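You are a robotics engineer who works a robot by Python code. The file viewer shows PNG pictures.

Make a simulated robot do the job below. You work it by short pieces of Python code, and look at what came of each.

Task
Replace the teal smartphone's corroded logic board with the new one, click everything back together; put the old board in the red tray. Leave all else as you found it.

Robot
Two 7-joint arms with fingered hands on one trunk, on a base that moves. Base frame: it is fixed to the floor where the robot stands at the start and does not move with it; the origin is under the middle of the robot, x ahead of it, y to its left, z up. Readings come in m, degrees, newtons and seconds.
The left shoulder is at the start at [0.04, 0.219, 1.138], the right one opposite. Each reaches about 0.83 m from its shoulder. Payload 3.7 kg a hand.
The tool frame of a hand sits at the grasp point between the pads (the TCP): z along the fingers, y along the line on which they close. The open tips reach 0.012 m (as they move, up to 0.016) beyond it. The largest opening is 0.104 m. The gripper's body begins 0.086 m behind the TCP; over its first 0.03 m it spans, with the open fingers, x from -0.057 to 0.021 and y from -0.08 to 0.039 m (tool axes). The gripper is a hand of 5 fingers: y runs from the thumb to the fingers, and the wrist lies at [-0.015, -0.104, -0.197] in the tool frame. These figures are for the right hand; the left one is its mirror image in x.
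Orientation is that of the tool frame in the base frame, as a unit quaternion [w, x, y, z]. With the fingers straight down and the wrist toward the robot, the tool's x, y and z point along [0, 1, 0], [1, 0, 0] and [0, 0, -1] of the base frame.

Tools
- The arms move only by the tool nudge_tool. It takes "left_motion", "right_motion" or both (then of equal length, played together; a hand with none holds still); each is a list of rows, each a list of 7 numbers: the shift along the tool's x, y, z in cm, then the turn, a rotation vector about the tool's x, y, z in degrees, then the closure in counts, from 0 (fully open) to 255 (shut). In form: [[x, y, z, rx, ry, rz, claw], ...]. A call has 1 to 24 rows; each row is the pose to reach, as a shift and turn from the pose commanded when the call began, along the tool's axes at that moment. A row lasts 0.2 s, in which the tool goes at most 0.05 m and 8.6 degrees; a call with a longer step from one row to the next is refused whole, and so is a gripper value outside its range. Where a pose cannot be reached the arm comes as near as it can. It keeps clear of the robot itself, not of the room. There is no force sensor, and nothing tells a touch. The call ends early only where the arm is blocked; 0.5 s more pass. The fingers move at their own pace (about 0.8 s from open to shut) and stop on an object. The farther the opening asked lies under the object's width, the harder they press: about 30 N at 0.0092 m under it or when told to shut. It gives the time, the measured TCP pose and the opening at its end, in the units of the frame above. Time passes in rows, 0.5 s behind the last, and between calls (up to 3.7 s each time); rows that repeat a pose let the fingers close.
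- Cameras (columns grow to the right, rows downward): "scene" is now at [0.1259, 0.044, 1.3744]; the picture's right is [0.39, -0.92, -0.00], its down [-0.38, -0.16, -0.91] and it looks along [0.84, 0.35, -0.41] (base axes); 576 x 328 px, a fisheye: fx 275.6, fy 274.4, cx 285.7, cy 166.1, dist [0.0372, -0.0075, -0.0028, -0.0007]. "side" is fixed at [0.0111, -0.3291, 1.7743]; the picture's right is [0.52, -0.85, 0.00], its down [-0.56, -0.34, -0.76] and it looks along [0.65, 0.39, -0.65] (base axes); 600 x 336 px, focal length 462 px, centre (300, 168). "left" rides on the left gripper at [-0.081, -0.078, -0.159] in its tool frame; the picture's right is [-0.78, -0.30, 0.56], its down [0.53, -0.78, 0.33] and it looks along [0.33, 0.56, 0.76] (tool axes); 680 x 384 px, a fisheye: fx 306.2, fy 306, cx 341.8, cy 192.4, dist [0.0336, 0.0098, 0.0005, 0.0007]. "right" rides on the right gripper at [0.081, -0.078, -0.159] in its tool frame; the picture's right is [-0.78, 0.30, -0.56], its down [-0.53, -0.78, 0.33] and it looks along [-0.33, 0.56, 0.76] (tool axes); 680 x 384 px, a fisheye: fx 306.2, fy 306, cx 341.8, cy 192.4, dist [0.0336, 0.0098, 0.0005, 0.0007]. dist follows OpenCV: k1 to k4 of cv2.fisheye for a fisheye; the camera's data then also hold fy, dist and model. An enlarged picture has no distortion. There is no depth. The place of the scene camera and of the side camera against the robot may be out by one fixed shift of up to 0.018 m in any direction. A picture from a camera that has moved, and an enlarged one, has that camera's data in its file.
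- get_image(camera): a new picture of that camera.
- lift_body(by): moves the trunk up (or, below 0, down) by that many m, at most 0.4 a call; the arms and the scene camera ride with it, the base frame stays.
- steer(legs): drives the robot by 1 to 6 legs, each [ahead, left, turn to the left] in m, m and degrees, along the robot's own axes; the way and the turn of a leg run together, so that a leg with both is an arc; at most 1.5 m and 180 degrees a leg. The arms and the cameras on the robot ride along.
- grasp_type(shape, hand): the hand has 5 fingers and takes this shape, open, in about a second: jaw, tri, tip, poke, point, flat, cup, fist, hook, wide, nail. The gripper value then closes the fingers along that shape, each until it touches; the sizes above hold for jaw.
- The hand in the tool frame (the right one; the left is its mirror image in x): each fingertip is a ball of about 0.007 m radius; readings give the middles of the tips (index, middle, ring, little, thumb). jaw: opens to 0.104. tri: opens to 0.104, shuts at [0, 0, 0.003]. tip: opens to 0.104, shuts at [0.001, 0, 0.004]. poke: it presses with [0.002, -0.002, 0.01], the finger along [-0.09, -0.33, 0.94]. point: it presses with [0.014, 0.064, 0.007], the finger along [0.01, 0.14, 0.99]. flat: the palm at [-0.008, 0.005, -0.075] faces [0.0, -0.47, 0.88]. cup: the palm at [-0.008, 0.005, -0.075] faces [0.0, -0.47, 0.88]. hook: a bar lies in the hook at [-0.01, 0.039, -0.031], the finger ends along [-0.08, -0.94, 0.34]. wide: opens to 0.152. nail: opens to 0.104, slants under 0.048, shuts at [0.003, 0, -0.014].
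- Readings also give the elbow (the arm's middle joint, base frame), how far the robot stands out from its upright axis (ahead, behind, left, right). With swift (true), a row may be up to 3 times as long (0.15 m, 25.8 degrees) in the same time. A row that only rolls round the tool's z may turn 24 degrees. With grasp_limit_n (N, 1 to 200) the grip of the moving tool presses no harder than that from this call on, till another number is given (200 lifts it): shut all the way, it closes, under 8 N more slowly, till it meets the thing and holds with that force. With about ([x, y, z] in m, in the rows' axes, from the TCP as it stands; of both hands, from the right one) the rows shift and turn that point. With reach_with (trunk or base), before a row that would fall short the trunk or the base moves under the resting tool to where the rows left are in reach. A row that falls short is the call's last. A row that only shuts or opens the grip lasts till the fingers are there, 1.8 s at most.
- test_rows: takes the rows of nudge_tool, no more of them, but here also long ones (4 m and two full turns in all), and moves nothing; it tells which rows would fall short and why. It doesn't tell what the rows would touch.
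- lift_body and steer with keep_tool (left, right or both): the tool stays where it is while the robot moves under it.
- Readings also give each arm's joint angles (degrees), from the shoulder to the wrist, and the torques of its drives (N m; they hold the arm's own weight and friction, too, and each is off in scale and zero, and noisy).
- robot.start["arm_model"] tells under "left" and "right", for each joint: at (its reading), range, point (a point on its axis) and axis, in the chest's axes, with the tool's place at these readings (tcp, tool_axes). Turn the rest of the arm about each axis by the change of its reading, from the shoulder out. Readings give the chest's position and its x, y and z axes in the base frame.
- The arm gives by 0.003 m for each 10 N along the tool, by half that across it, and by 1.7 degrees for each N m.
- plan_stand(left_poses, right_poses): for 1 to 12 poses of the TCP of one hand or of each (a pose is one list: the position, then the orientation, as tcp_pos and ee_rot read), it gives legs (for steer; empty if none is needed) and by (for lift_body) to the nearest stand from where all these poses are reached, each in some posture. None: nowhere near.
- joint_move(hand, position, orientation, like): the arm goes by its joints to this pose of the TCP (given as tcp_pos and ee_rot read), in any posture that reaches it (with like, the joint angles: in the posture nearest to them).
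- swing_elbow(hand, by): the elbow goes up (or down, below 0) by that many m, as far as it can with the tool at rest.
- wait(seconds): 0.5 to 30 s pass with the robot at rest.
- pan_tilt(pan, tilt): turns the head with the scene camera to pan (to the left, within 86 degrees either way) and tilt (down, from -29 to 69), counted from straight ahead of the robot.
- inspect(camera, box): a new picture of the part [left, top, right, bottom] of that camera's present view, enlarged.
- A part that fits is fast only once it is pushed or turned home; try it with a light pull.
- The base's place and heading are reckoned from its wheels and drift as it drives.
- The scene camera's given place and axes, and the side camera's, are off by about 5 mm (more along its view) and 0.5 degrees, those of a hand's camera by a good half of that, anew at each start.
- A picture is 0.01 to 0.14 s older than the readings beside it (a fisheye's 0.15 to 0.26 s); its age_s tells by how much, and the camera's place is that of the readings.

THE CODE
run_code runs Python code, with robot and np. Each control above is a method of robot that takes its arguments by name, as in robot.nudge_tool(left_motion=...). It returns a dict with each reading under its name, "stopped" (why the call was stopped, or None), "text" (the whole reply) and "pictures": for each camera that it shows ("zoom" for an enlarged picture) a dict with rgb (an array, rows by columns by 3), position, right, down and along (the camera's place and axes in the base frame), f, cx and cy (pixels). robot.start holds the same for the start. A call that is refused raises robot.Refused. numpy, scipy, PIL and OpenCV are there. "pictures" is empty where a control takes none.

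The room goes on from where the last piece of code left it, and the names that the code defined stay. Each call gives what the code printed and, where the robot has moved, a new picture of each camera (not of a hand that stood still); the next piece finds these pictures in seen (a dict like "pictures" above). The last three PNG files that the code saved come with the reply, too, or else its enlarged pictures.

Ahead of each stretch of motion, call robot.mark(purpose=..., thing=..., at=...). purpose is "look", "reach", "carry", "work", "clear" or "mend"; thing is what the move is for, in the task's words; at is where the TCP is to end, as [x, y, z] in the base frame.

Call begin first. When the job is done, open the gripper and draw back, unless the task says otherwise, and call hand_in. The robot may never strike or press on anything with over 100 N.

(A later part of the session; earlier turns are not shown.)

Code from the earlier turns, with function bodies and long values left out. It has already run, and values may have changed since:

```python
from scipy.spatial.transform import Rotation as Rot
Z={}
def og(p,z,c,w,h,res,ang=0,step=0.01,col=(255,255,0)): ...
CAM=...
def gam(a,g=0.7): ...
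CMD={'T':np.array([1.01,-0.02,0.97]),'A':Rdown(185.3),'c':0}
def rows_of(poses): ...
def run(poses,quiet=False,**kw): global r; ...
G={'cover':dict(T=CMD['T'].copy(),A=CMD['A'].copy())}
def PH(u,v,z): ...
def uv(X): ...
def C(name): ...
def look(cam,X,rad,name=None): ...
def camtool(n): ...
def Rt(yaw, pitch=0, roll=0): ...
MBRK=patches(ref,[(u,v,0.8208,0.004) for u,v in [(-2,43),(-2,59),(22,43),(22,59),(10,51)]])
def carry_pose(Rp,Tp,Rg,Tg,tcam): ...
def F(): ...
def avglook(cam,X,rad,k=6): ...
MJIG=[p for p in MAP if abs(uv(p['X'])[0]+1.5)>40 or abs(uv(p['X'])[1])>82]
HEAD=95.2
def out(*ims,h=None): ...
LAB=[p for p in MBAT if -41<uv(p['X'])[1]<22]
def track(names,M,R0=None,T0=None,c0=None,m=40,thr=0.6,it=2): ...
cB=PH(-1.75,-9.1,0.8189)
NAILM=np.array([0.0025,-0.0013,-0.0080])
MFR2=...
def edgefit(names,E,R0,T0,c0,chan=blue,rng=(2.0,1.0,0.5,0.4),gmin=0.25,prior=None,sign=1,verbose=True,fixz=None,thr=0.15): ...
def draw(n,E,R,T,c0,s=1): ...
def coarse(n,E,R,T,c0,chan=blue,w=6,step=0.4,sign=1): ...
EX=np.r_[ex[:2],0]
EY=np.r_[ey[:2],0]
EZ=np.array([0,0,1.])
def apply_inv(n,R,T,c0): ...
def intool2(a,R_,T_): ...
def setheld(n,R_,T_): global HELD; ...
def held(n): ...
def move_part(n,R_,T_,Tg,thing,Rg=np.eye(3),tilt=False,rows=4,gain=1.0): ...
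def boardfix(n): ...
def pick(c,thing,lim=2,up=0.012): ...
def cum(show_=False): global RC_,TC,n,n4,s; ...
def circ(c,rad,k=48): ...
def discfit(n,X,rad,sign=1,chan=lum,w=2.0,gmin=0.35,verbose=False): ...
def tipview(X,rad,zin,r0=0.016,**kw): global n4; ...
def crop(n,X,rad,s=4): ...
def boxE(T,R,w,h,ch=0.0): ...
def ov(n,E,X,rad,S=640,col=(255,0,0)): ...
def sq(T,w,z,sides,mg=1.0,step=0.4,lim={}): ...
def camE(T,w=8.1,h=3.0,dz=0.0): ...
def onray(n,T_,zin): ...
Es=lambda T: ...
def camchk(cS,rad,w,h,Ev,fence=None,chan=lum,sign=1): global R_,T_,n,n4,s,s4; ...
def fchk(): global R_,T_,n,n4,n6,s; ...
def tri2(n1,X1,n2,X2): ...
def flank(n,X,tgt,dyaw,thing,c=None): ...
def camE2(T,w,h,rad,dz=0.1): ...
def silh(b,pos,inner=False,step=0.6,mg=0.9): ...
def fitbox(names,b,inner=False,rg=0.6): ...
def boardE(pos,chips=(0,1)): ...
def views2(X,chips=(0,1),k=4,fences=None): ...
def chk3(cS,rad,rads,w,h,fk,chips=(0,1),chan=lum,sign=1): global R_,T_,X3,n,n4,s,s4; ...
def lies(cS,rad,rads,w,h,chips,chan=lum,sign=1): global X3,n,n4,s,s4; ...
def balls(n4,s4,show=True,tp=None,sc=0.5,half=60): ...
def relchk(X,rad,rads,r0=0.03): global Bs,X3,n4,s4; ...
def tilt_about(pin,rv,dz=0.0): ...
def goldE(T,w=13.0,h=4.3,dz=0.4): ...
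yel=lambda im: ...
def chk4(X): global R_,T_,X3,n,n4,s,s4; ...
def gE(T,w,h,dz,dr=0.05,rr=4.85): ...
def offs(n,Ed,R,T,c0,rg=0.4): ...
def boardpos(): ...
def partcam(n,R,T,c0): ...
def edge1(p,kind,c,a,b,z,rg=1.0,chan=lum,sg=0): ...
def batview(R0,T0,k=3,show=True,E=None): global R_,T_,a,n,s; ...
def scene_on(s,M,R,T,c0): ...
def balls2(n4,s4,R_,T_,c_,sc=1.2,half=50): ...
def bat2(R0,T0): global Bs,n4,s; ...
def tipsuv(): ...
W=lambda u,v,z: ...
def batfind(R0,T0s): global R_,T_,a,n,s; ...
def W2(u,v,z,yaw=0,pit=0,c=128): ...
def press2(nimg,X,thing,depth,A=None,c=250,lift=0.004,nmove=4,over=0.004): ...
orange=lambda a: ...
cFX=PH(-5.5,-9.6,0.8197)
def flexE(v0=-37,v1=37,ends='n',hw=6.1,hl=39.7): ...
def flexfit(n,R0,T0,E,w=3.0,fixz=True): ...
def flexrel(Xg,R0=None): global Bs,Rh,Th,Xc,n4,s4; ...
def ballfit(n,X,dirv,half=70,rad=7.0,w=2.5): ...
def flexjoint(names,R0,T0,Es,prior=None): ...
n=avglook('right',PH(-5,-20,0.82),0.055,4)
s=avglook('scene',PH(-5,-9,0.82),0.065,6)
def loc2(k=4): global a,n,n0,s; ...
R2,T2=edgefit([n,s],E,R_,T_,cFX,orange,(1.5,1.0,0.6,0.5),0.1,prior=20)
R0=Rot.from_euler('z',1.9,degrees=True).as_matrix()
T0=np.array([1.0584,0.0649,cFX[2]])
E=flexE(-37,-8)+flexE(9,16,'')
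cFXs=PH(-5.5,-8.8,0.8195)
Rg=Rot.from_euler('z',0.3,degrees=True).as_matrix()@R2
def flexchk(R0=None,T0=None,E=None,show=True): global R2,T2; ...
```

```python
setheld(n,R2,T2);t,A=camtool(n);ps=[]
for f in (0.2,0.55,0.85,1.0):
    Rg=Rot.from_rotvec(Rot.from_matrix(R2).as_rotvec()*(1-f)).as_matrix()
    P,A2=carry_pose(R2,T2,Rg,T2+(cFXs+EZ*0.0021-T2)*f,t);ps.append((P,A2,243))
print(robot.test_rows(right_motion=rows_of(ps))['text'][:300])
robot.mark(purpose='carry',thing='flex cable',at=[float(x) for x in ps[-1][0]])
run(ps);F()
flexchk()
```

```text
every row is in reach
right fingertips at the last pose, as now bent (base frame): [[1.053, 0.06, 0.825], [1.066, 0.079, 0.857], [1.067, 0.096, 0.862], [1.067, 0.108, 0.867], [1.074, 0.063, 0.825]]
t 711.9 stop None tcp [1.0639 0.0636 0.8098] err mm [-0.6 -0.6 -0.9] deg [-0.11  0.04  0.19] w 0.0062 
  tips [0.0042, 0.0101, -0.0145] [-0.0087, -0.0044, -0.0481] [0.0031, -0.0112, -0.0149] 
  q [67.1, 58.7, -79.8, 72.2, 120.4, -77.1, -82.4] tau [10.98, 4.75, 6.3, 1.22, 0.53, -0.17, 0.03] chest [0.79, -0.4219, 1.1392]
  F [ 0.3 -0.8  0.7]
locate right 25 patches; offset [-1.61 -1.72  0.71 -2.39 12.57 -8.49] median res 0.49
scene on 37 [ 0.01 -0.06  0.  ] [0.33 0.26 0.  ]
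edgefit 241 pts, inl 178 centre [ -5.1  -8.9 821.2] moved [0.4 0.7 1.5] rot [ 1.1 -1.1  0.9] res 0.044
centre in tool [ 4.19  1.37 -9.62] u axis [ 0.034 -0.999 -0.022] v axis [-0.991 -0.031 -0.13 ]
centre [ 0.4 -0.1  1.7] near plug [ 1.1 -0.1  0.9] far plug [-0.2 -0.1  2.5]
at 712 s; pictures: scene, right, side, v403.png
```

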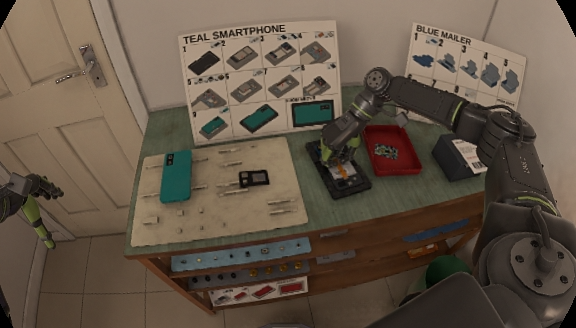

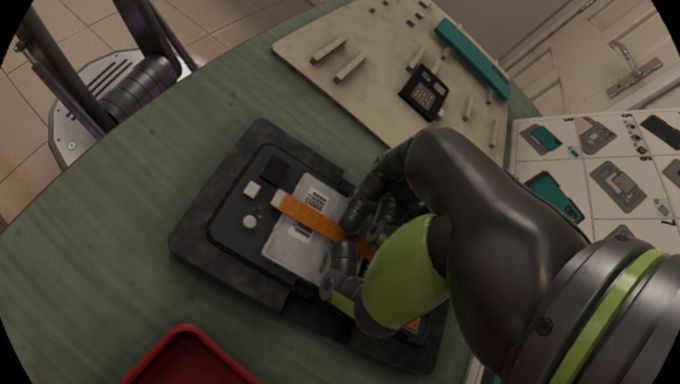

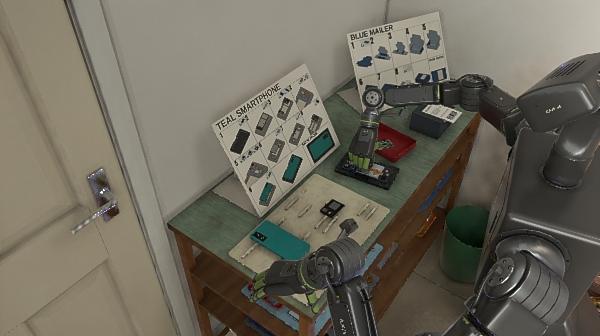

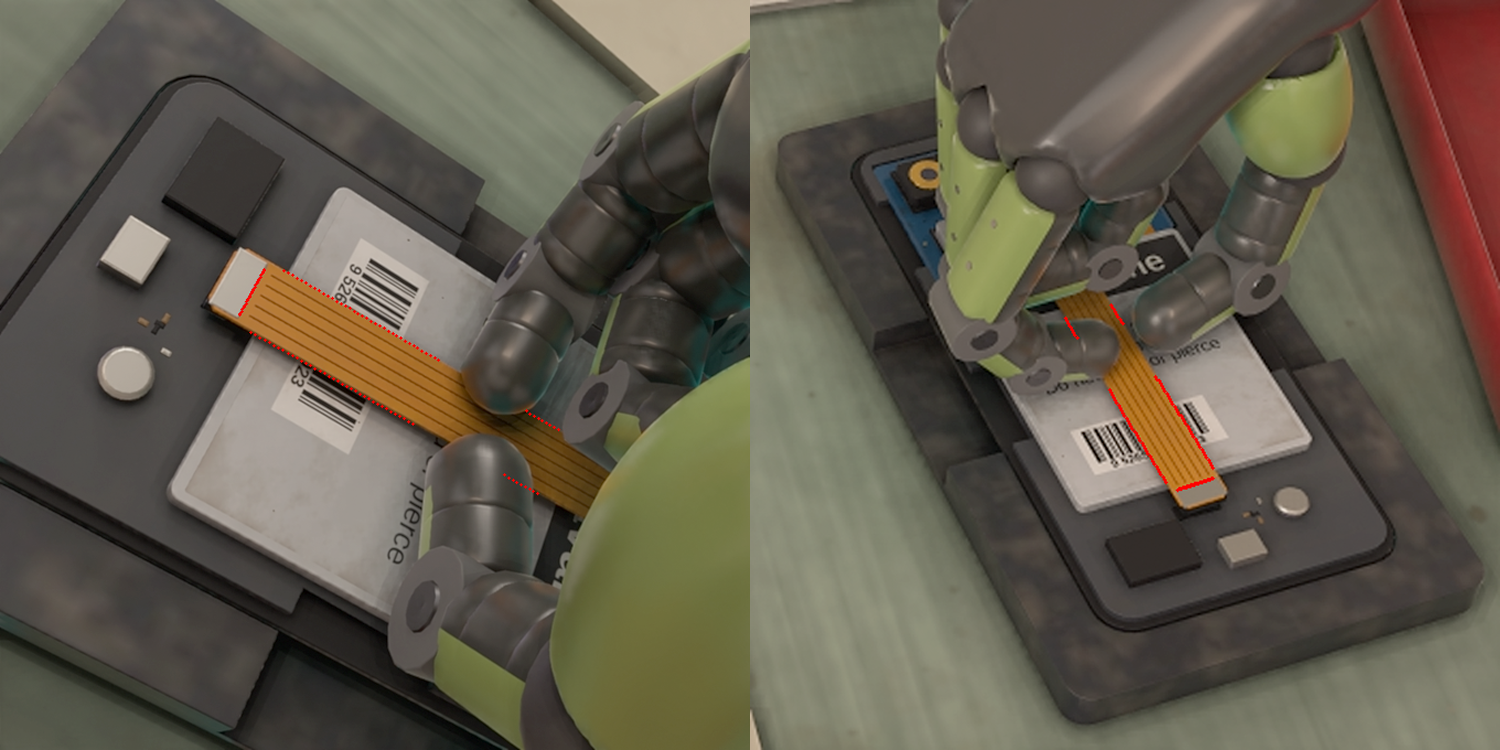

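```python
flexchk(show=False)
c1=avglook('right',cFXs-EY*0.042,0.014,6);c2=avglook('scene',cFXs-EY*0.042,0.02,8);c3=avglook('right',cFXs,0.018,6)
out(ov(c1,[],cFXs-EY*0.042,0.012),ov(c2,[],cFXs-EY*0.042,0.016),ov(c3,[],cFXs,0.016))
```

```text
locate right 26 patches; offset [-1.92 -1.55  0.61 -1.31 14.27 -9.  ] median res 0.46
scene on 36 [ 0.06 -0.    0.  ] [0.33 0.24 0.  ]
edgefit 233 pts, inl 177 centre [ -5.2  -8.9 821.2] moved [0.3 0.7 1.5] rot [ 1.3 -1.   0.9] res 0.044
centre in tool [ 4.17  1.41 -9.53] u axis [ 0.034 -0.999 -0.021] v axis [-0.991 -0.031 -0.131]
centre [ 0.3 -0.1  1.7] near plug [ 1.  -0.1  0.7] far plug [-0.3 -0.1  2.6]
at 712 s; pictures: v404.png
```

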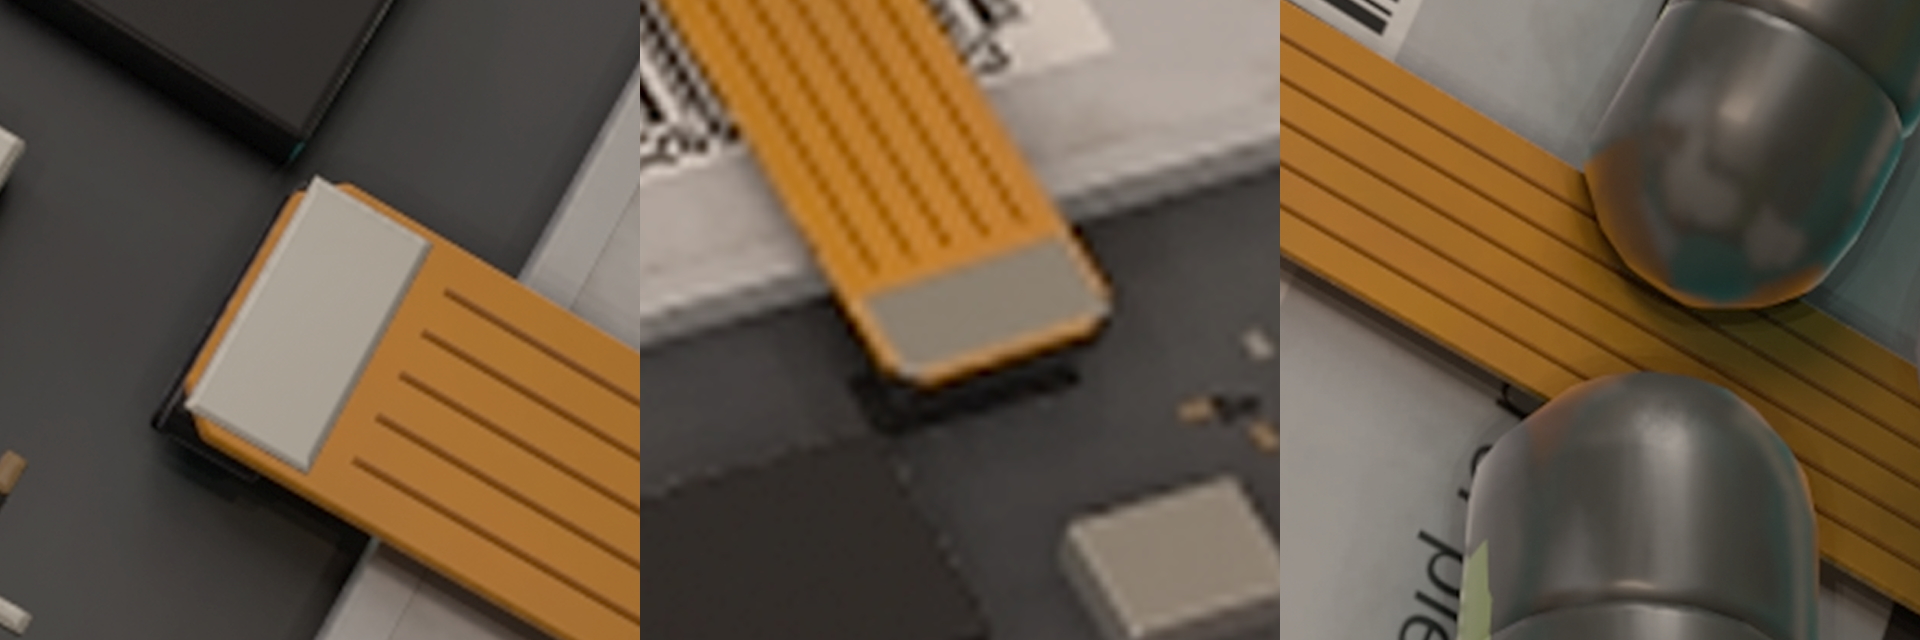

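```python
setheld(n,R2,T2);t,A=camtool(n)
Rg=Rot.from_rotvec(EX*np.radians(0.2)+EY*np.radians(-0.3)+EZ*np.radians(-0.1)).as_matrix()
P,A2=carry_pose(R2,T2,Rg,cFXs+EZ*0.0009+EX*0.0002,t);print((P-CMD['T'])*1000)
robot.mark(purpose='carry',thing='flex cable',at=[float(x) for x in P])
run([(P+EZ*0.0006,A2,243),(P,A2,243)]);F()
flexchk()
```

```text
[-0.186  -0.0762 -0.8362]
t 712.4 stop None tcp [1.0634 0.0633 0.8098] err mm [-1.  -0.9 -0. ] deg [0.15 0.29 0.05] w 0.0062 
  tips [0.0042, 0.0101, -0.0145] [-0.0087, -0.0044, -0.0481] [0.0031, -0.0112, -0.0149] 
  q [66.7, 58.5, -79.6, 71.4, 121.4, -77.4, -82.2] tau [10.28, 4.37, 6.59, 1.12, 0.6, -0.14, 0.02] chest [0.7901, -0.4219, 1.1392]
  F [-0.2 -0.7  0.5]
locate right 24 patches; offset [  0.94  -0.42   0.47  -6.27   0.2  -22.38] median res 0.49
scene on 38 [0.02 0.02 0.  ] [0.3  0.32 0.  ]
edgefit 222 pts, inl 166 centre [ -5.3  -8.7 820.9] moved [0.2 0.9 1.2] rot [ 0.  -4.1 -4.1] res 0.042
centre in tool [ 4.82  1.57 -9.91] u axis [ 0.124 -0.99  -0.065] v axis [-0.985 -0.115 -0.128]
centre [0.2 0.1 1.4] near plug [-2.6  0.2  1.2] far plug [3.4 0.  1.5]
at 712 s; pictures: scene, side, v405.png
```

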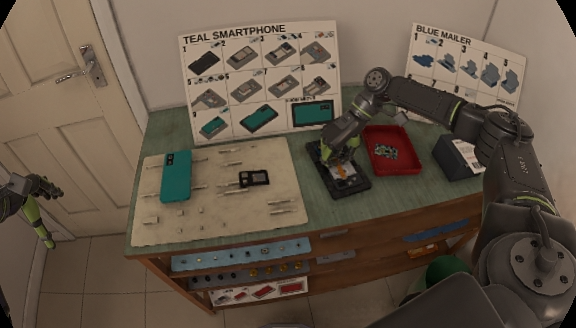

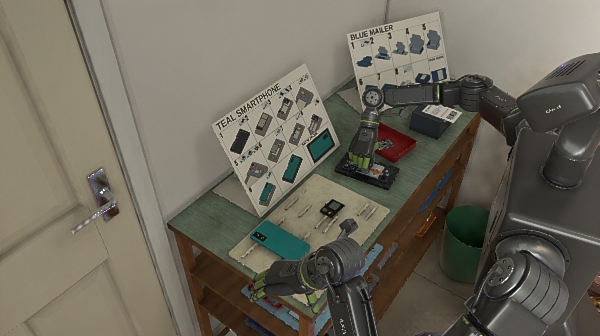

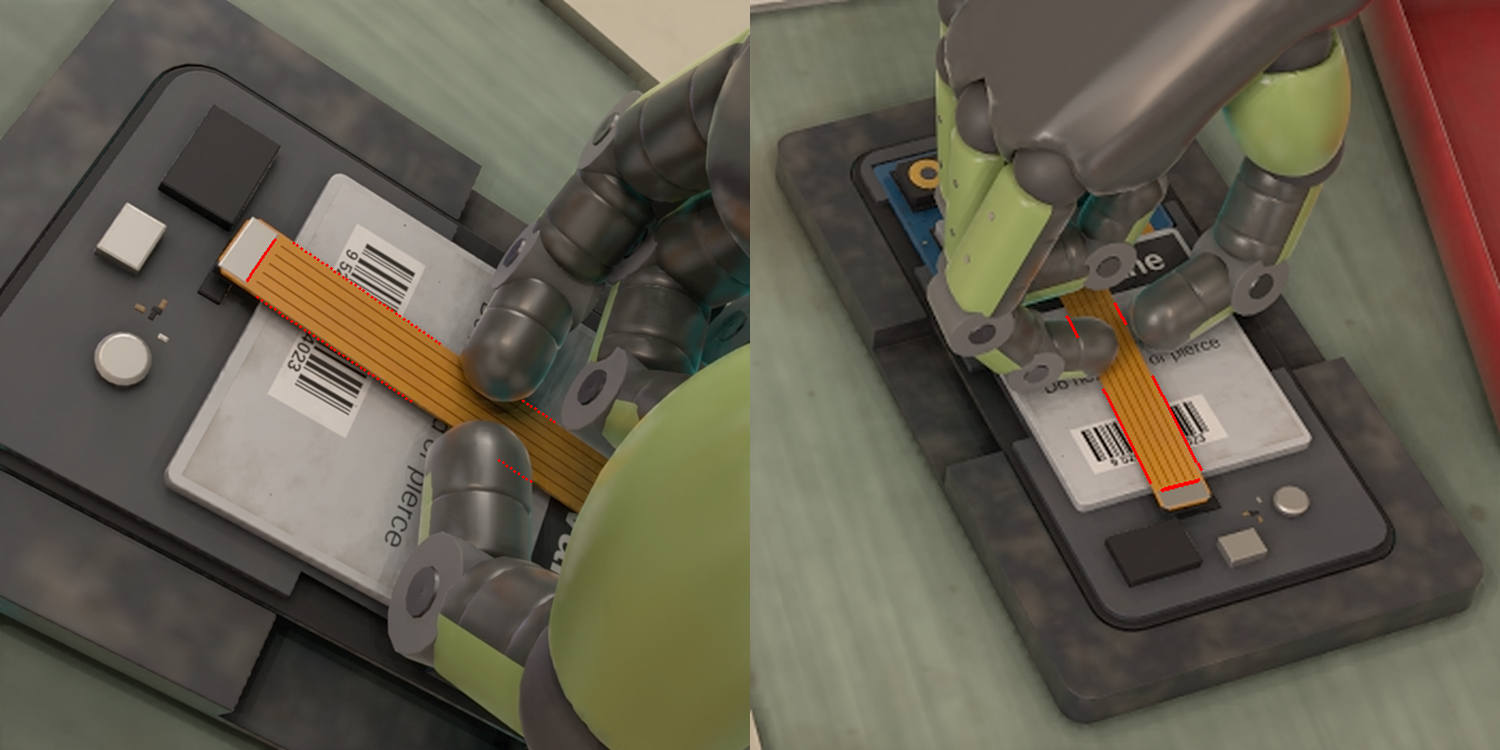

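```python
flexchk(R2,T2,show=False)
c1=avglook('right',cFXs-EY*0.042,0.014,6);c2=avglook('scene',cFXs,0.025,8);c3=avglook('right',cFXs,0.018,6);c4=avglook('side',cFXs,0.06,8)
out(ov(c1,[],cFXs-EY*0.042,0.012),ov(c2,[],cFXs,0.022),ov(c3,[],cFXs,0.016));out(gam(Z[c4]['rgb']))
```

```text
locate right 25 patches; offset [  0.89  -0.29   0.49  -5.68   0.31 -22.22] median res 0.45
scene on 36 [0.02 0.02 0.  ] [0.31 0.24 0.  ]
edgefit 223 pts, inl 163 centre [ -5.3  -8.7 820.8] moved [0.2 0.9 1.1] rot [ 0.1 -4.  -4.1] res 0.039
centre in tool [ 4.82  1.56 -9.94] u axis [ 0.124 -0.99  -0.065] v axis [-0.985 -0.115 -0.129]
centre [0.2 0.1 1.3] near plug [-2.6  0.2  1.2] far plug [3.4 0.  1.5]
at 712 s; pictures: v406.png, v407.png
```

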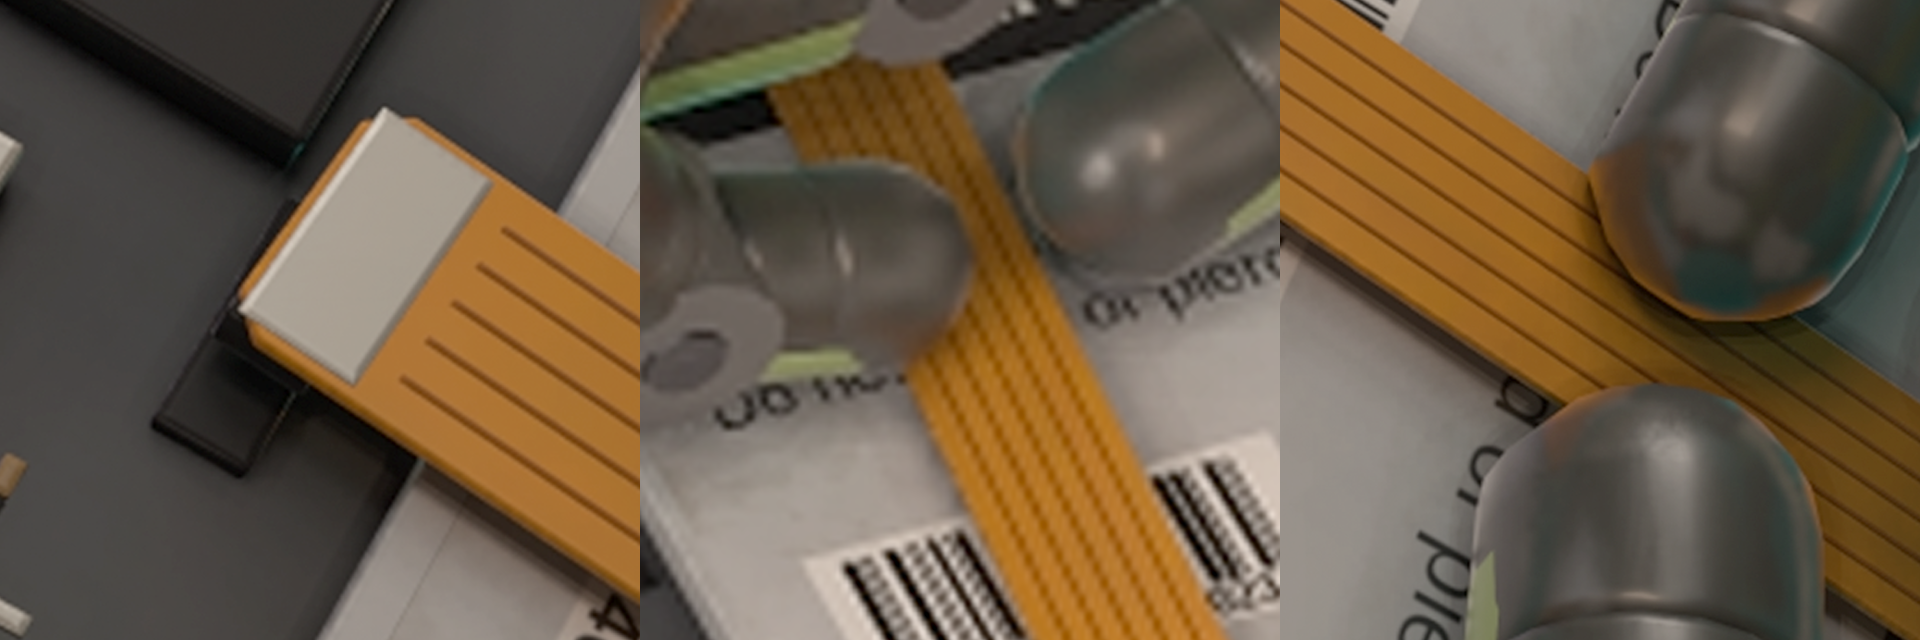

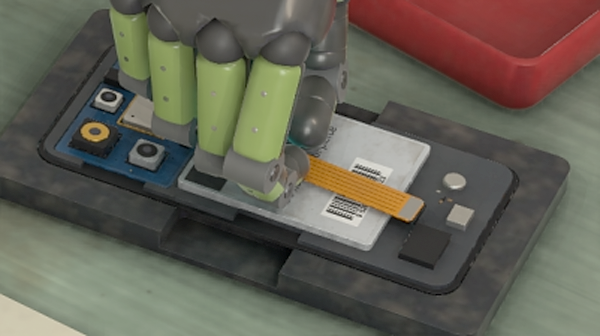

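```python
P0=CMD['T'].copy();A0=CMD['A'].copy()
robot.mark(purpose='clear',thing='flex cable',at=[float(x) for x in P0])
run([W2(0,0,0.1,0,0,232),W2(0,0,0.3,0,0,220),W2(0,0,0.3,0,0,220)]);F()
flexchk(R2,T2)
```

```text
t 713.4 stop None tcp [1.0635 0.0633 0.8097] err mm [-0.9 -0.9 -0.4] deg [0.15 0.29 0.05] w 0.0144 
  tips [0.0034, 0.0138, -0.0137] [-0.0086, -0.0042, -0.047] [0.0027, -0.0158, -0.0163] 
  q [66.7, 58.6, -79.6, 71.4, 121.4, -77.3, -82.1] tau [10.77, 5.22, 6.43, 1.44, 0.58, -0.12, -0.03] chest [0.79, -0.4219, 1.1392]
  F [ 0.1 -0.6  0.7]
locate right 25 patches; offset [ 1.48  0.6   0.56  1.03 -0.29 -0.6 ] median res 0.53
scene on 33 [0.03 0.02 0.  ] [0.18 0.18 0.  ]
edgefit 248 pts, inl 191 centre [ -5.6  -8.5 820.5] moved [-0.1  1.1  0.8] rot [-0.1  0.2 -0.3] res 0.042
centre in tool [ 4.35  1.52 -9.98] u axis [ 0.036 -0.999 -0.011] v axis [-0.99  -0.034 -0.139]
centre [-0.1  0.3  1. ] near plug [-0.3  0.3  1.1] far plug [0.1 0.3 1. ]
at 713 s; pictures: scene, right, side, v408.png
```

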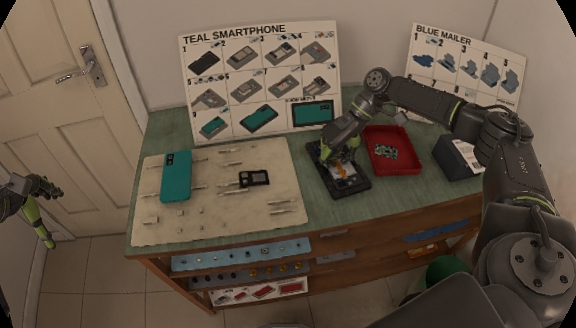

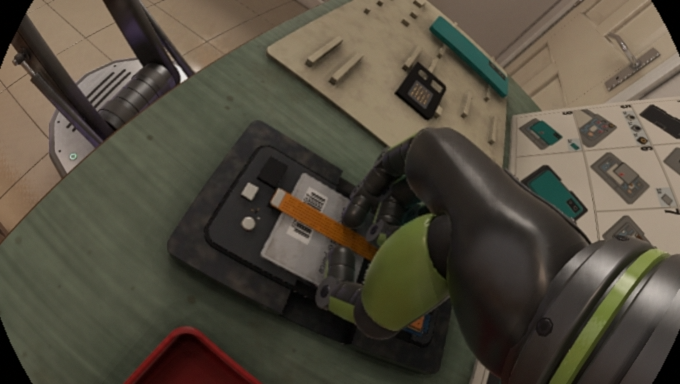

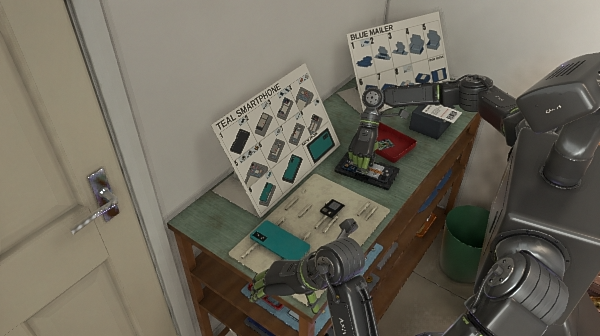

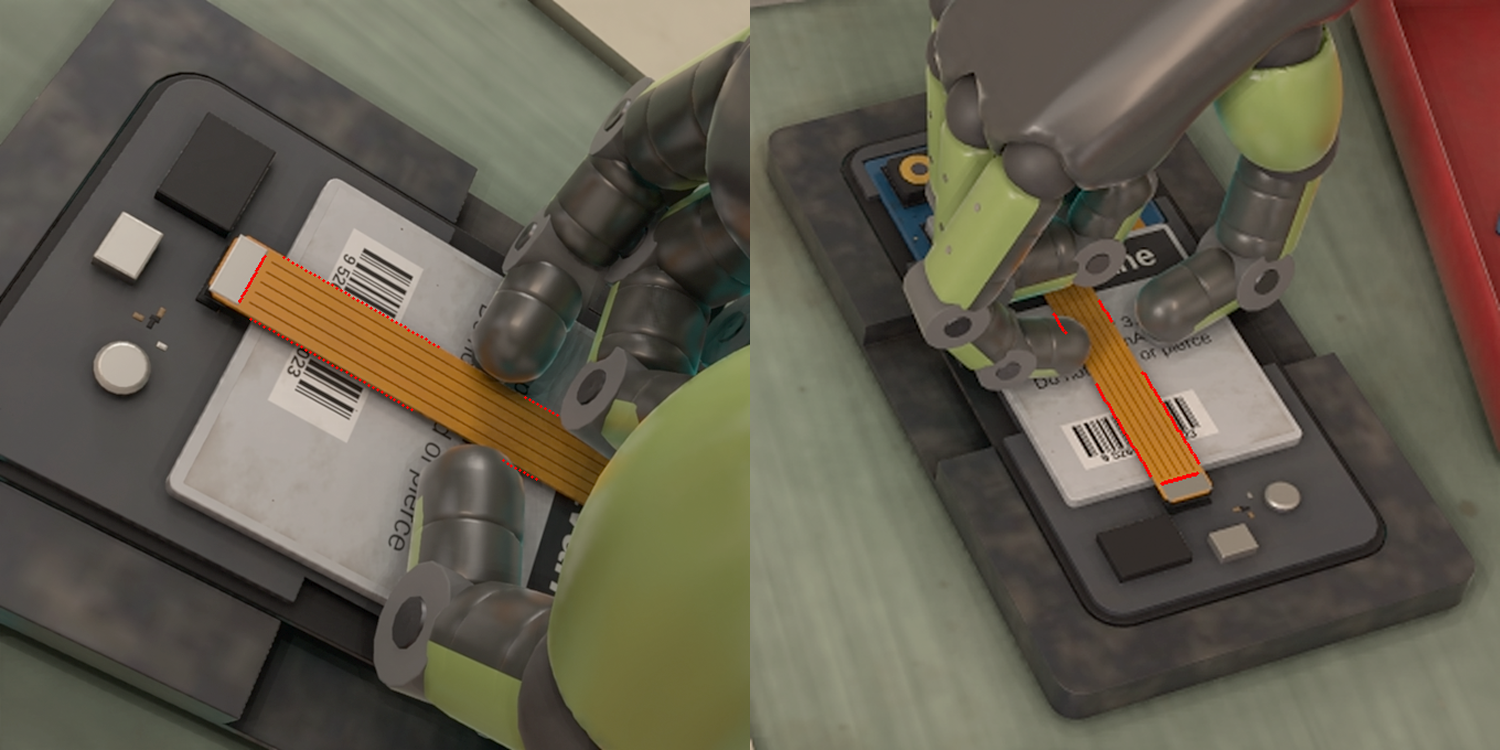

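```python
P0=CMD['T'].copy();A0=CMD['A'].copy();AL=Rt(HEAD+90)
t,Ac=camtool(n);P=cFXs+EZ*0.001-AL@NAILM+(CMD['T']-t)
robot.mark(purpose='work',thing='flex cable',at=[float(x) for x in P-EZ*0.006])
Ah=A0@Rot.from_rotvec(Rot.from_matrix(A0.T@AL).as_rotvec()*0.5).as_matrix()
ps=[(P0-EX*0.001+EZ*0.0008,A0,220),(P0-EX*0.001+EZ*0.004,A0,220),(P+EZ*0.006,Ah,240),(P+EZ*0.005,AL,250),(P+EZ*0.003,AL,250),(P+EZ*0.0008,AL,250),(P-EZ*0.0015,AL,250),(P-EZ*0.004,AL,250),(P-EZ*0.006,AL,250),(P-EZ*0.006,AL,250)]
run(ps,grasp_limit_n=5);F()
flexchk(np.eye(3),cFXs+EZ*0.0003,flexE(-37,-10))
```

```text
t 715.9 stop None tcp [1.0601 0.0627 0.8104] err mm [-1.9 -0.5  3.8] deg [-0.    0.16 -0.04] w 0.0029 
  tips [0.004, 0.0084, -0.0141] [-0.0086, -0.0042, -0.047] [0.0033, -0.008, -0.0155] 
  q [65.8, 64.0, -80.2, 81.3, 119.2, -66.8, -81.6] tau [7.71, 4.14, 4.75, 1.33, 0.15, 0.2, -0.09] chest [0.7907, -0.424, 1.14]
  F [-1.7  0.6 -6.4]
locate right 27 patches; offset [ 1.28 -1.16  0.42 -0.47  0.39  0.64] median res 0.51
scene on 33 [0.02 0.01 0.  ] [0.18 0.17 0.  ]
edgefit 199 pts, inl 165 centre [ -5.5  -8.8 819.7] moved [0.  0.8 0. ] rot [ 0.1 -3.  -0.6] res 0.034
centre in tool [ 2.86 -1.33 -9.86] u axis [ 0.01  -0.999 -0.053] v axis [-1.    -0.01  -0.001]
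centre [0.  0.  0.2] near plug [-0.3  0.   0.1] far plug [0.6 0.  0.2]
at 716 s; pictures: scene, right, side, v409.png
```

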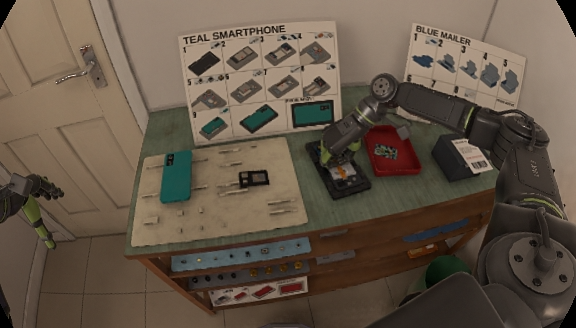

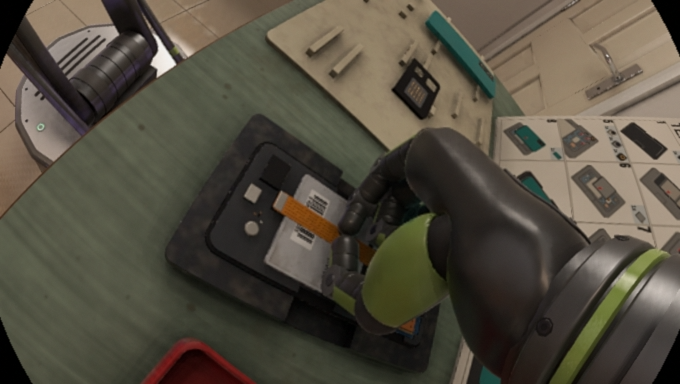

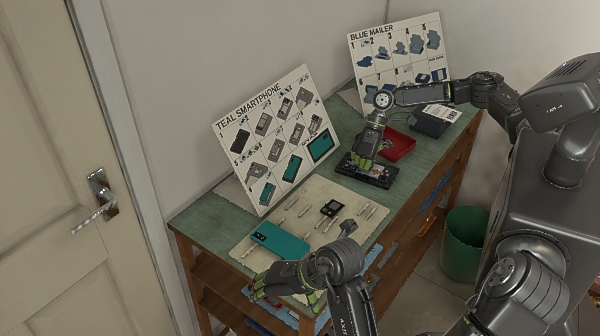

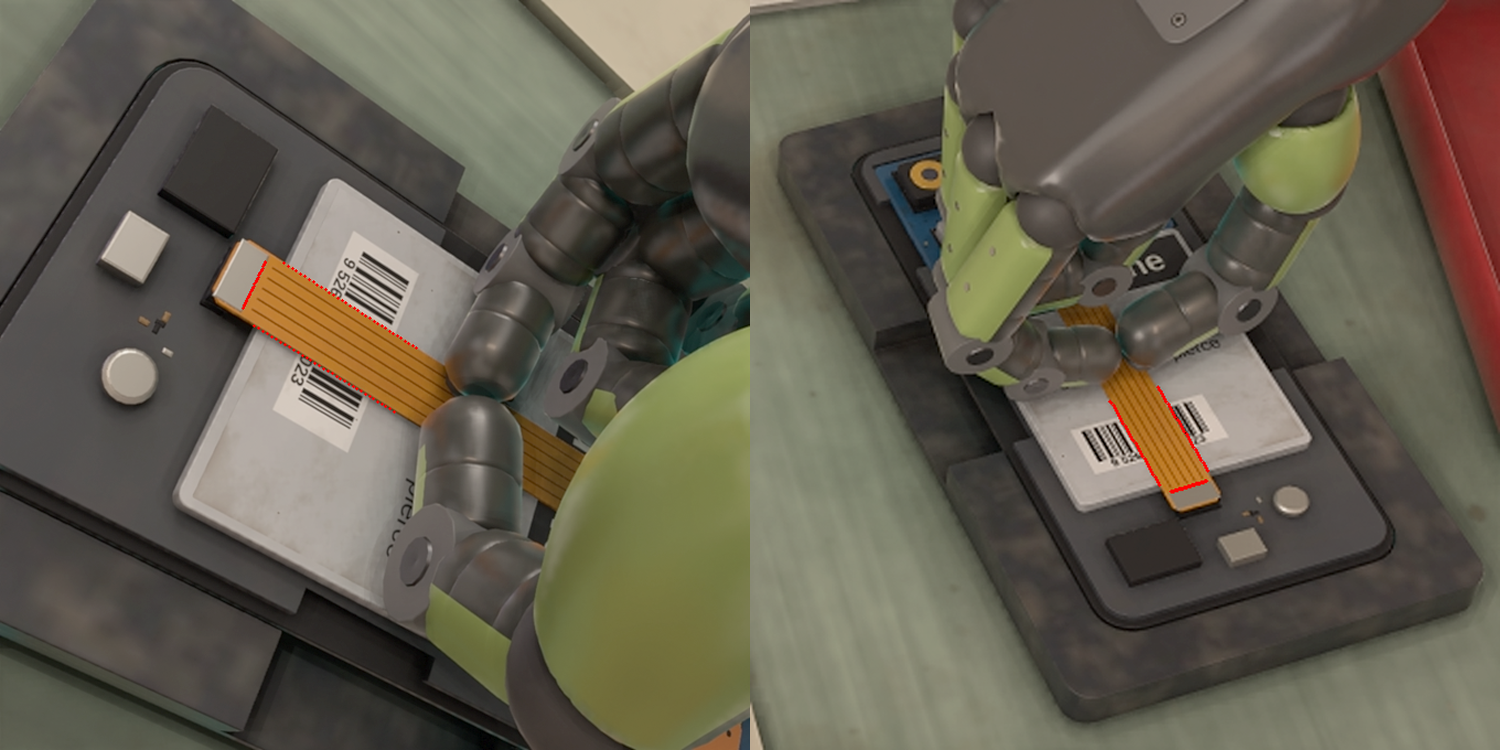

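```python
P0=CMD['T'].copy();A0=CMD['A'].copy()
robot.mark(purpose='clear',thing='flex cable',at=[float(x) for x in P0+EZ*0.016])
run([(P0+EZ*z/1000,A0,250) for z in (2.5,7,12,16)])
flexchk(np.eye(3),cFXs+EZ*0.0003,flexE(-37,-2))
```

```text
t 717.2 stop None tcp [1.0605 0.0624 0.8219] err mm [-1.5 -0.8 -0.7] deg [-0.16 -0.   -0.04] w 0.0033 
  tips [0.0036, 0.0088, -0.0123] [-0.0086, -0.0042, -0.047] [0.002, -0.0094, -0.0148] 
  q [66.8, 65.0, -79.6, 82.8, 118.9, -67.9, -80.1] tau [9.77, 4.32, 7.24, 1.09, 0.59, -0.04, -0.04] chest [0.7905, -0.4226, 1.1398]
locate right 27 patches; offset [ 1.41 -0.96  1.48  0.26  1.35  1.14] median res 0.55
scene on 35 [ 0.05 -0.    0.  ] [0.21 0.2  0.  ]
edgefit 230 pts, inl 210 centre [ -5.5  -8.8 819.7] moved [0.  0.8 0. ] rot [-0.1 -2.1 -0.5] res 0.025
centre in tool [ 1.76 -1.28  2.16] u axis [ 0.009 -0.999 -0.034] v axis [-1.    -0.009  0.001]
centre [0.  0.  0.2] near plug [-0.3  0.   0.2] far plug [0.5 0.  0.1]
at 717 s; pictures: scene, right, side, v410.png
```

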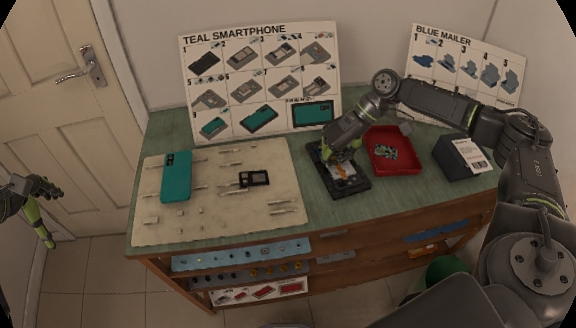

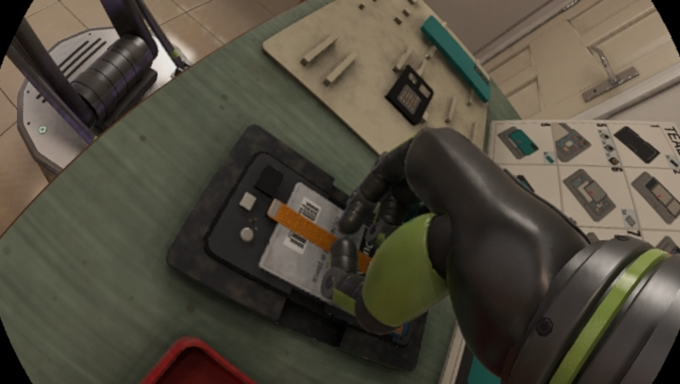

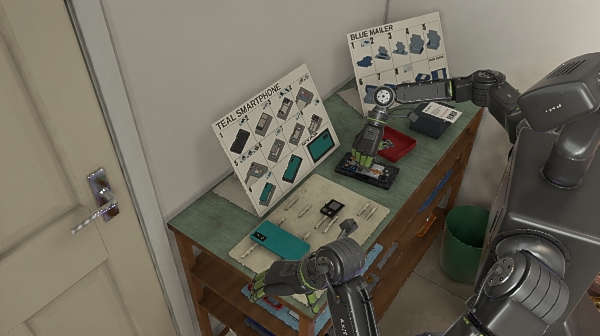

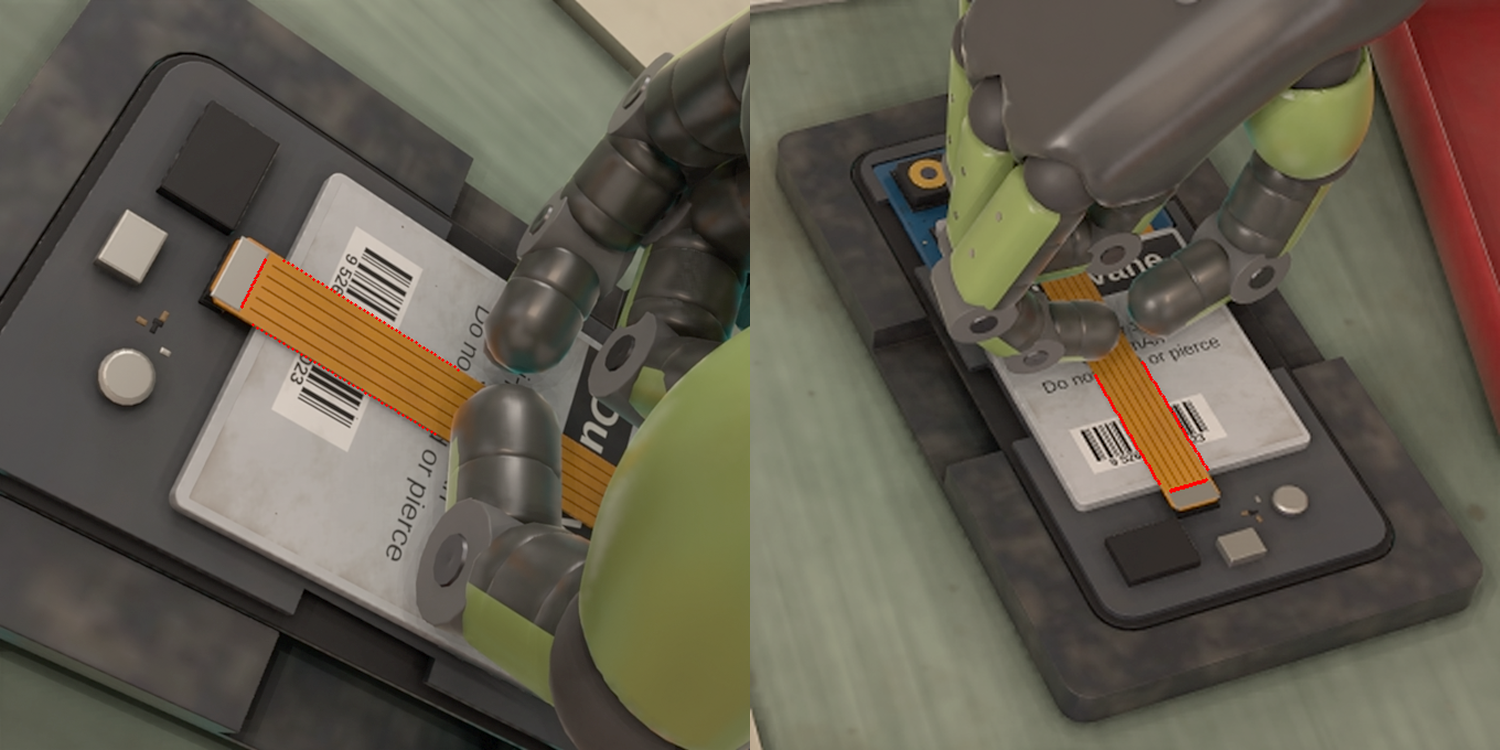

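```python
ks=[k for k in Z if isinstance(k,str) and k[0]=='z' and k[1:].isdigit() and 8<int(k[1:])<134]
print([(k,CAM[k][:2],round(Z[k]['f']),np.round(Z[k]['position'],3).tolist()) for k in ks if CAM[k]=='right'])
print([np.round(uv(m['X']),1) for m in MBRK])
out(gam(Z['z14']['rgb']),gam(Z['z15']['rgb']),h=700)
```

```text
[('z12', 'ri', 973, [1.143, 0.051, 0.984]), ('z14', 'ri', 390, [1.142, 0.051, 0.983]), ('z15', 'ri', 1341, [1.142, 0.051, 0.983]), ('z19', 'ri', 971, [1.142, 0.051, 0.983]), ('z21', 'ri', 410, [1.142, 0.052, 0.994]), ('z22', 'ri', 1346, [1.142, 0.052, 0.994]), ('z26', 'ri', 972, [1.142, 0.052, 0.994]), ('z28', 'ri', 394, [1.145, 0.051, 0.985]), ('z29', 'ri', 1355, [1.145, 0.051, 0.985]), ('z33', 'ri', 974, [1.145, 0.051, 0.985]), ('z35', 'ri', 388, [1.144, 0.051, 0.983]), ('z36', 'ri', 1354, [1.144, 0.051, 0.983]), ('z38', 'ri', 384, [1.143, 0.052, 0.982]), ('z39', 'ri', 1345, [1.143, 0.052, 0.982]), ('z43', 'ri', 968, [1.143, 0.052, 0.982]), ('z45', 'ri', 445, [1.143, 0.052, 1.01]), ('z46', 'ri', 1171, [1.143, 0.052, 1.01]), ('z50', 'ri', 736, [1.143, 0.052, 1.01]), ('z52', 'ri', 445, [1.143, 0.052, 1.01]), ('z53', 'ri', 1170, [1.143, 0.052, 1.01]), ('z57', 'ri', 2537, [1.143, 0.052, 1.01]), ('z58', 'ri', 2212, [1.143, 0.052, 1.01]), ('z62', 'ri', 441, [1.143, 0.052, 1.01]), ('z63', 'ri', 1164, [1.143, 0.052, 1.01]), ('z67', 'ri', 2537, [1.143, 0.052, 1.01]), ('z68', 'ri', 2262, [1.143, 0.052, 1.01]), ('z77', 'ri', 419, [0.994, 0.058, 0.988]), ('z78', 'ri', 1175, [0.994, 0.058, 0.988]), ('z82', 'ri', 946, [0.994, 0.058, 0.988]), ('z84', 'ri', 392, [0.994, 0.054, 0.975]), ('z85', 'ri', 1179, [0.994, 0.054, 0.975]), ('z89', 'ri', 1143, [0.994, 0.054, 0.975]), ('z93', 'ri', 396, [0.994, 0.054, 0.975]), ('z95', 'ri', 392, [0.994, 0.054, 0.975]), ('z96',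 'ri', 1180, [0.994, 0.054, 0.975]), ('z101', 'ri', 386, [0.994, 0.055, 0.973]), ('z102', 'ri', 1170, [0.994, 0.055, 0.973]), ('z106', 'ri', 1125, [0.994, 0.055, 0.973]), ('z110', 'ri', 427, [0.994, 0.056, 0.991]), ('z111', 'ri', 1179, [0.994, 0.056, 0.991]), ('z115', 'ri', 1043, [0.994, 0.056, 0.991]), ('z119', 'ri', 467, [0.994, 0.054, 1.008]), ('z120', 'ri', 1179, [0.994, 0.054, 1.008]), ('z124', 'ri', 1042, [0.994, 0.054, 1.008]), ('z128', 'ri', 951, [0.747, 0.003, 0.986])]
[array([ -2. ,  43. , 820.8]), array([ -2. ,  59. , 820.8]), array([ 22. ,  43. , 820.8]), array([ 22. ,  59. , 820.8]), array([ 10. ,  51. , 820.8])]
at 717 s; pictures: v411.png
```

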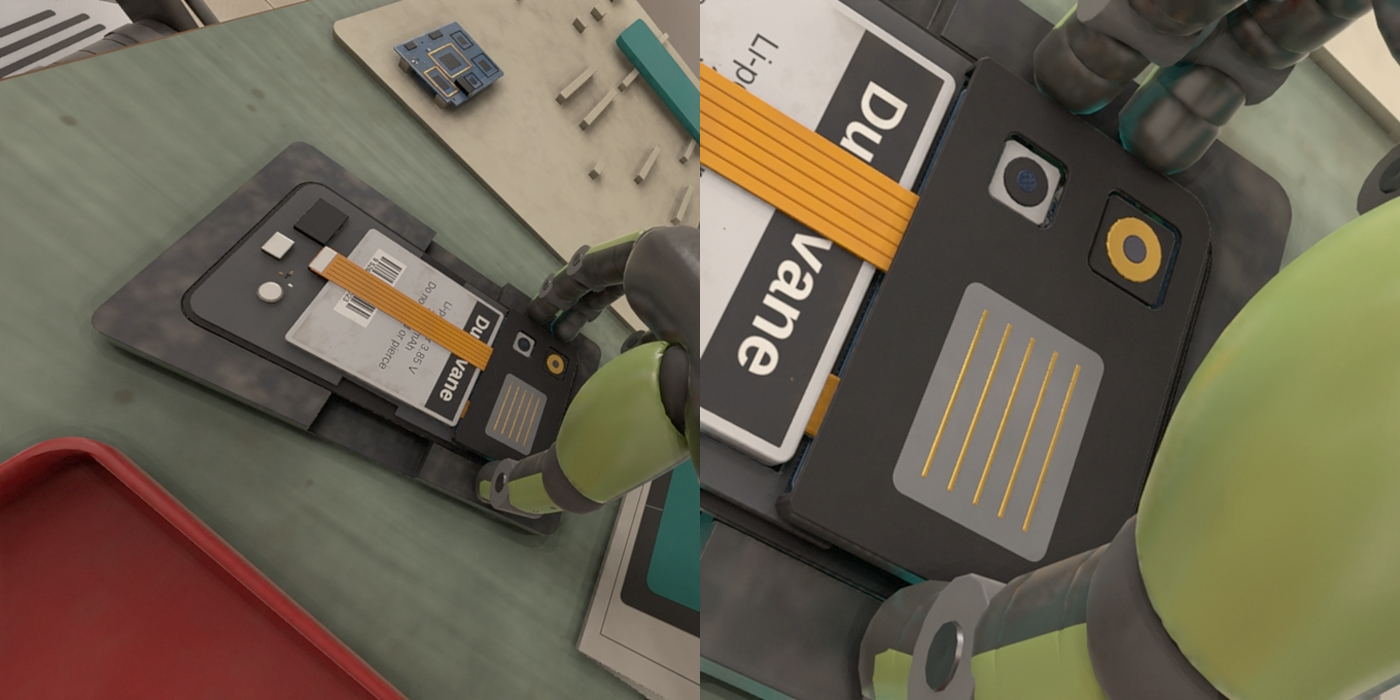

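```python
print({k:(np.round(v['T'],4).tolist() if isinstance(v,dict) and 'T' in v else type(v), list(v.keys()) if isinstance(v,dict) else '') for k,v in G.items()})
for k in ('brk','cover','cover_rest'):
    print(k,G[k])
sb=avglook('scene',[0.868,0.08,0.808],0.06,6)
sw=look('scene',[0.9,0.07,0.808],0.28)
sd=avglook('side',[0.868,0.08,0.808],0.09,4)
out(gam(Z[sw]['rgb']))
out(gam(Z[sb]['rgb']),gam(Z[sd]['rgb']))
out(gam(Z['z14']['rgb']),gam(Z['z15']['rgb']))
```

```text
{'cover': ([1.0642, 0.0748, 0.822], ['T', 'A']), 'cover_rest': ([0.6683, 0.1408, 0.8212], ['T', 'A']), 'brk': ([1.0577, 0.1248, 0.8233], ['T', 'A', 'cam', 'img', 'img1']), 'flex': ([1.0602, 0.0659, 0.8077], ['T', 'cam', 'img', 'img1']), 'bat': ([1.0645, 0.0599, 0.8108], ['T', 'A', 'cam', 'img', 'pre', 'c', 'lim']), 'bat2': ([1.0647, 0.0643, 0.8155], ['T', 'cam', 'img', 'tips']), 'bat3': ([1.0664, 0.0605, 0.8248], ['T', 'A', 'cam', 'img']), 'bat4': ([1.0657, 0.0608, 0.8185], ['T', 'A', 'cam', 'img']), 'bat5': ([1.0674, 0.1214, 0.8157], ['T', 'A', 'cam', 'part']), 'flexplug': ([1.0767, 0.1383, 0.8163], ['T', 'A', 'lim', 'c']), 'flex_rest': ([0.808, 0.1283, 0.7988], ['T', 'A']), 'bat_ok': ([1.0648, 0.1209, 0.8252], ['T', 'A', 'note']), 'bat_park': ([1.0743, 0.0374, 0.8152], ['T', 'A', 'cam', 'part']), 'grey': ([1.0414, 0.112, 0.8098], ['T', 'A', 'cam', 'img']), 'grey2': ([1.04, 0.1122, 0.8214], ['T', 'A', 'cam', 'img']), 'grey_rest': ([0.9062, 0.1341, 0.7954], ['T', 'A']), 'gold': ([1.044, 0.1306, 0.8092], ['T', 'A', 'cam', 'img']), 'gold2': ([1.044, 0.1306, 0.8192], ['T', 'A', 'cam', 'img']), 'gold_rest': ([0.9202, 0.0582, 0.7968], ['T', 'A', 'img']), 'cu': ([1.088, 0.1287, 0.8087], ['T', 'A', 'cam', 'img']), 'cu2': ([1.088, 0.1287, 0.8187], ['T', 'A', 'cam', 'img']), 'cu_rest': ([0.8417, 0.0066, 0.7955],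 ['T', 'A', 'img']), 'ag': ([1.0649, 0.1235, 0.8071], ['T', 'A', 'cam', 'img']), 'ag2': ([1.0649, 0.1235, 0.8181], ['T', 'A', 'cam', 'img']), 'ag_rest': ([0.9104, 0.1616, 0.7959], ['T', 'A', 'img']), 'front': ([1.0661, 0.1367, 0.8078], ['T', 'A', 'cam', 'img']), 'front2': ([1.0661, 0.1367, 0.8198], ['T', 'A', 'cam', 'img']), 'front_rest': ([0.9301, 0.1045, 0.7957], ['T', 'A', 'img'])}
brk {'T': array([1.0577, 0.1248, 0.8233]), 'A': array([[ 0.0906, -0.9959,  0.    ],
       [-0.9959, -0.0906,  0.    ],
       [ 0.    ,  0.    , -1.    ]]), 'cam': (array([1.0553, 0.1251, 0.8244]), array([[ 0.0912, -0.9958, -0.0048],
       [-0.9958, -0.0912, -0.0028],
       [ 0.0023,  0.0051, -1.    ]])), 'img': 'z15', 'img1': 'z14'}
cover {'T': array([1.0642, 0.0748, 0.822 ]), 'A': array([[ 0.0924, -0.9957,  0.    ],
       [-0.9957, -0.0924,  0.    ],
       [ 0.    ,  0.    , -1.    ]])}
cover_rest {'T': array([0.6683, 0.1408, 0.8212]), 'A': array([[-0.0837, -0.9965,  0.    ],
       [-0.9965,  0.0837,  0.    ],
       [ 0.    ,  0.    , -1.    ]])}
at 717 s; pictures: v412.png, v413.png, v414.png
```

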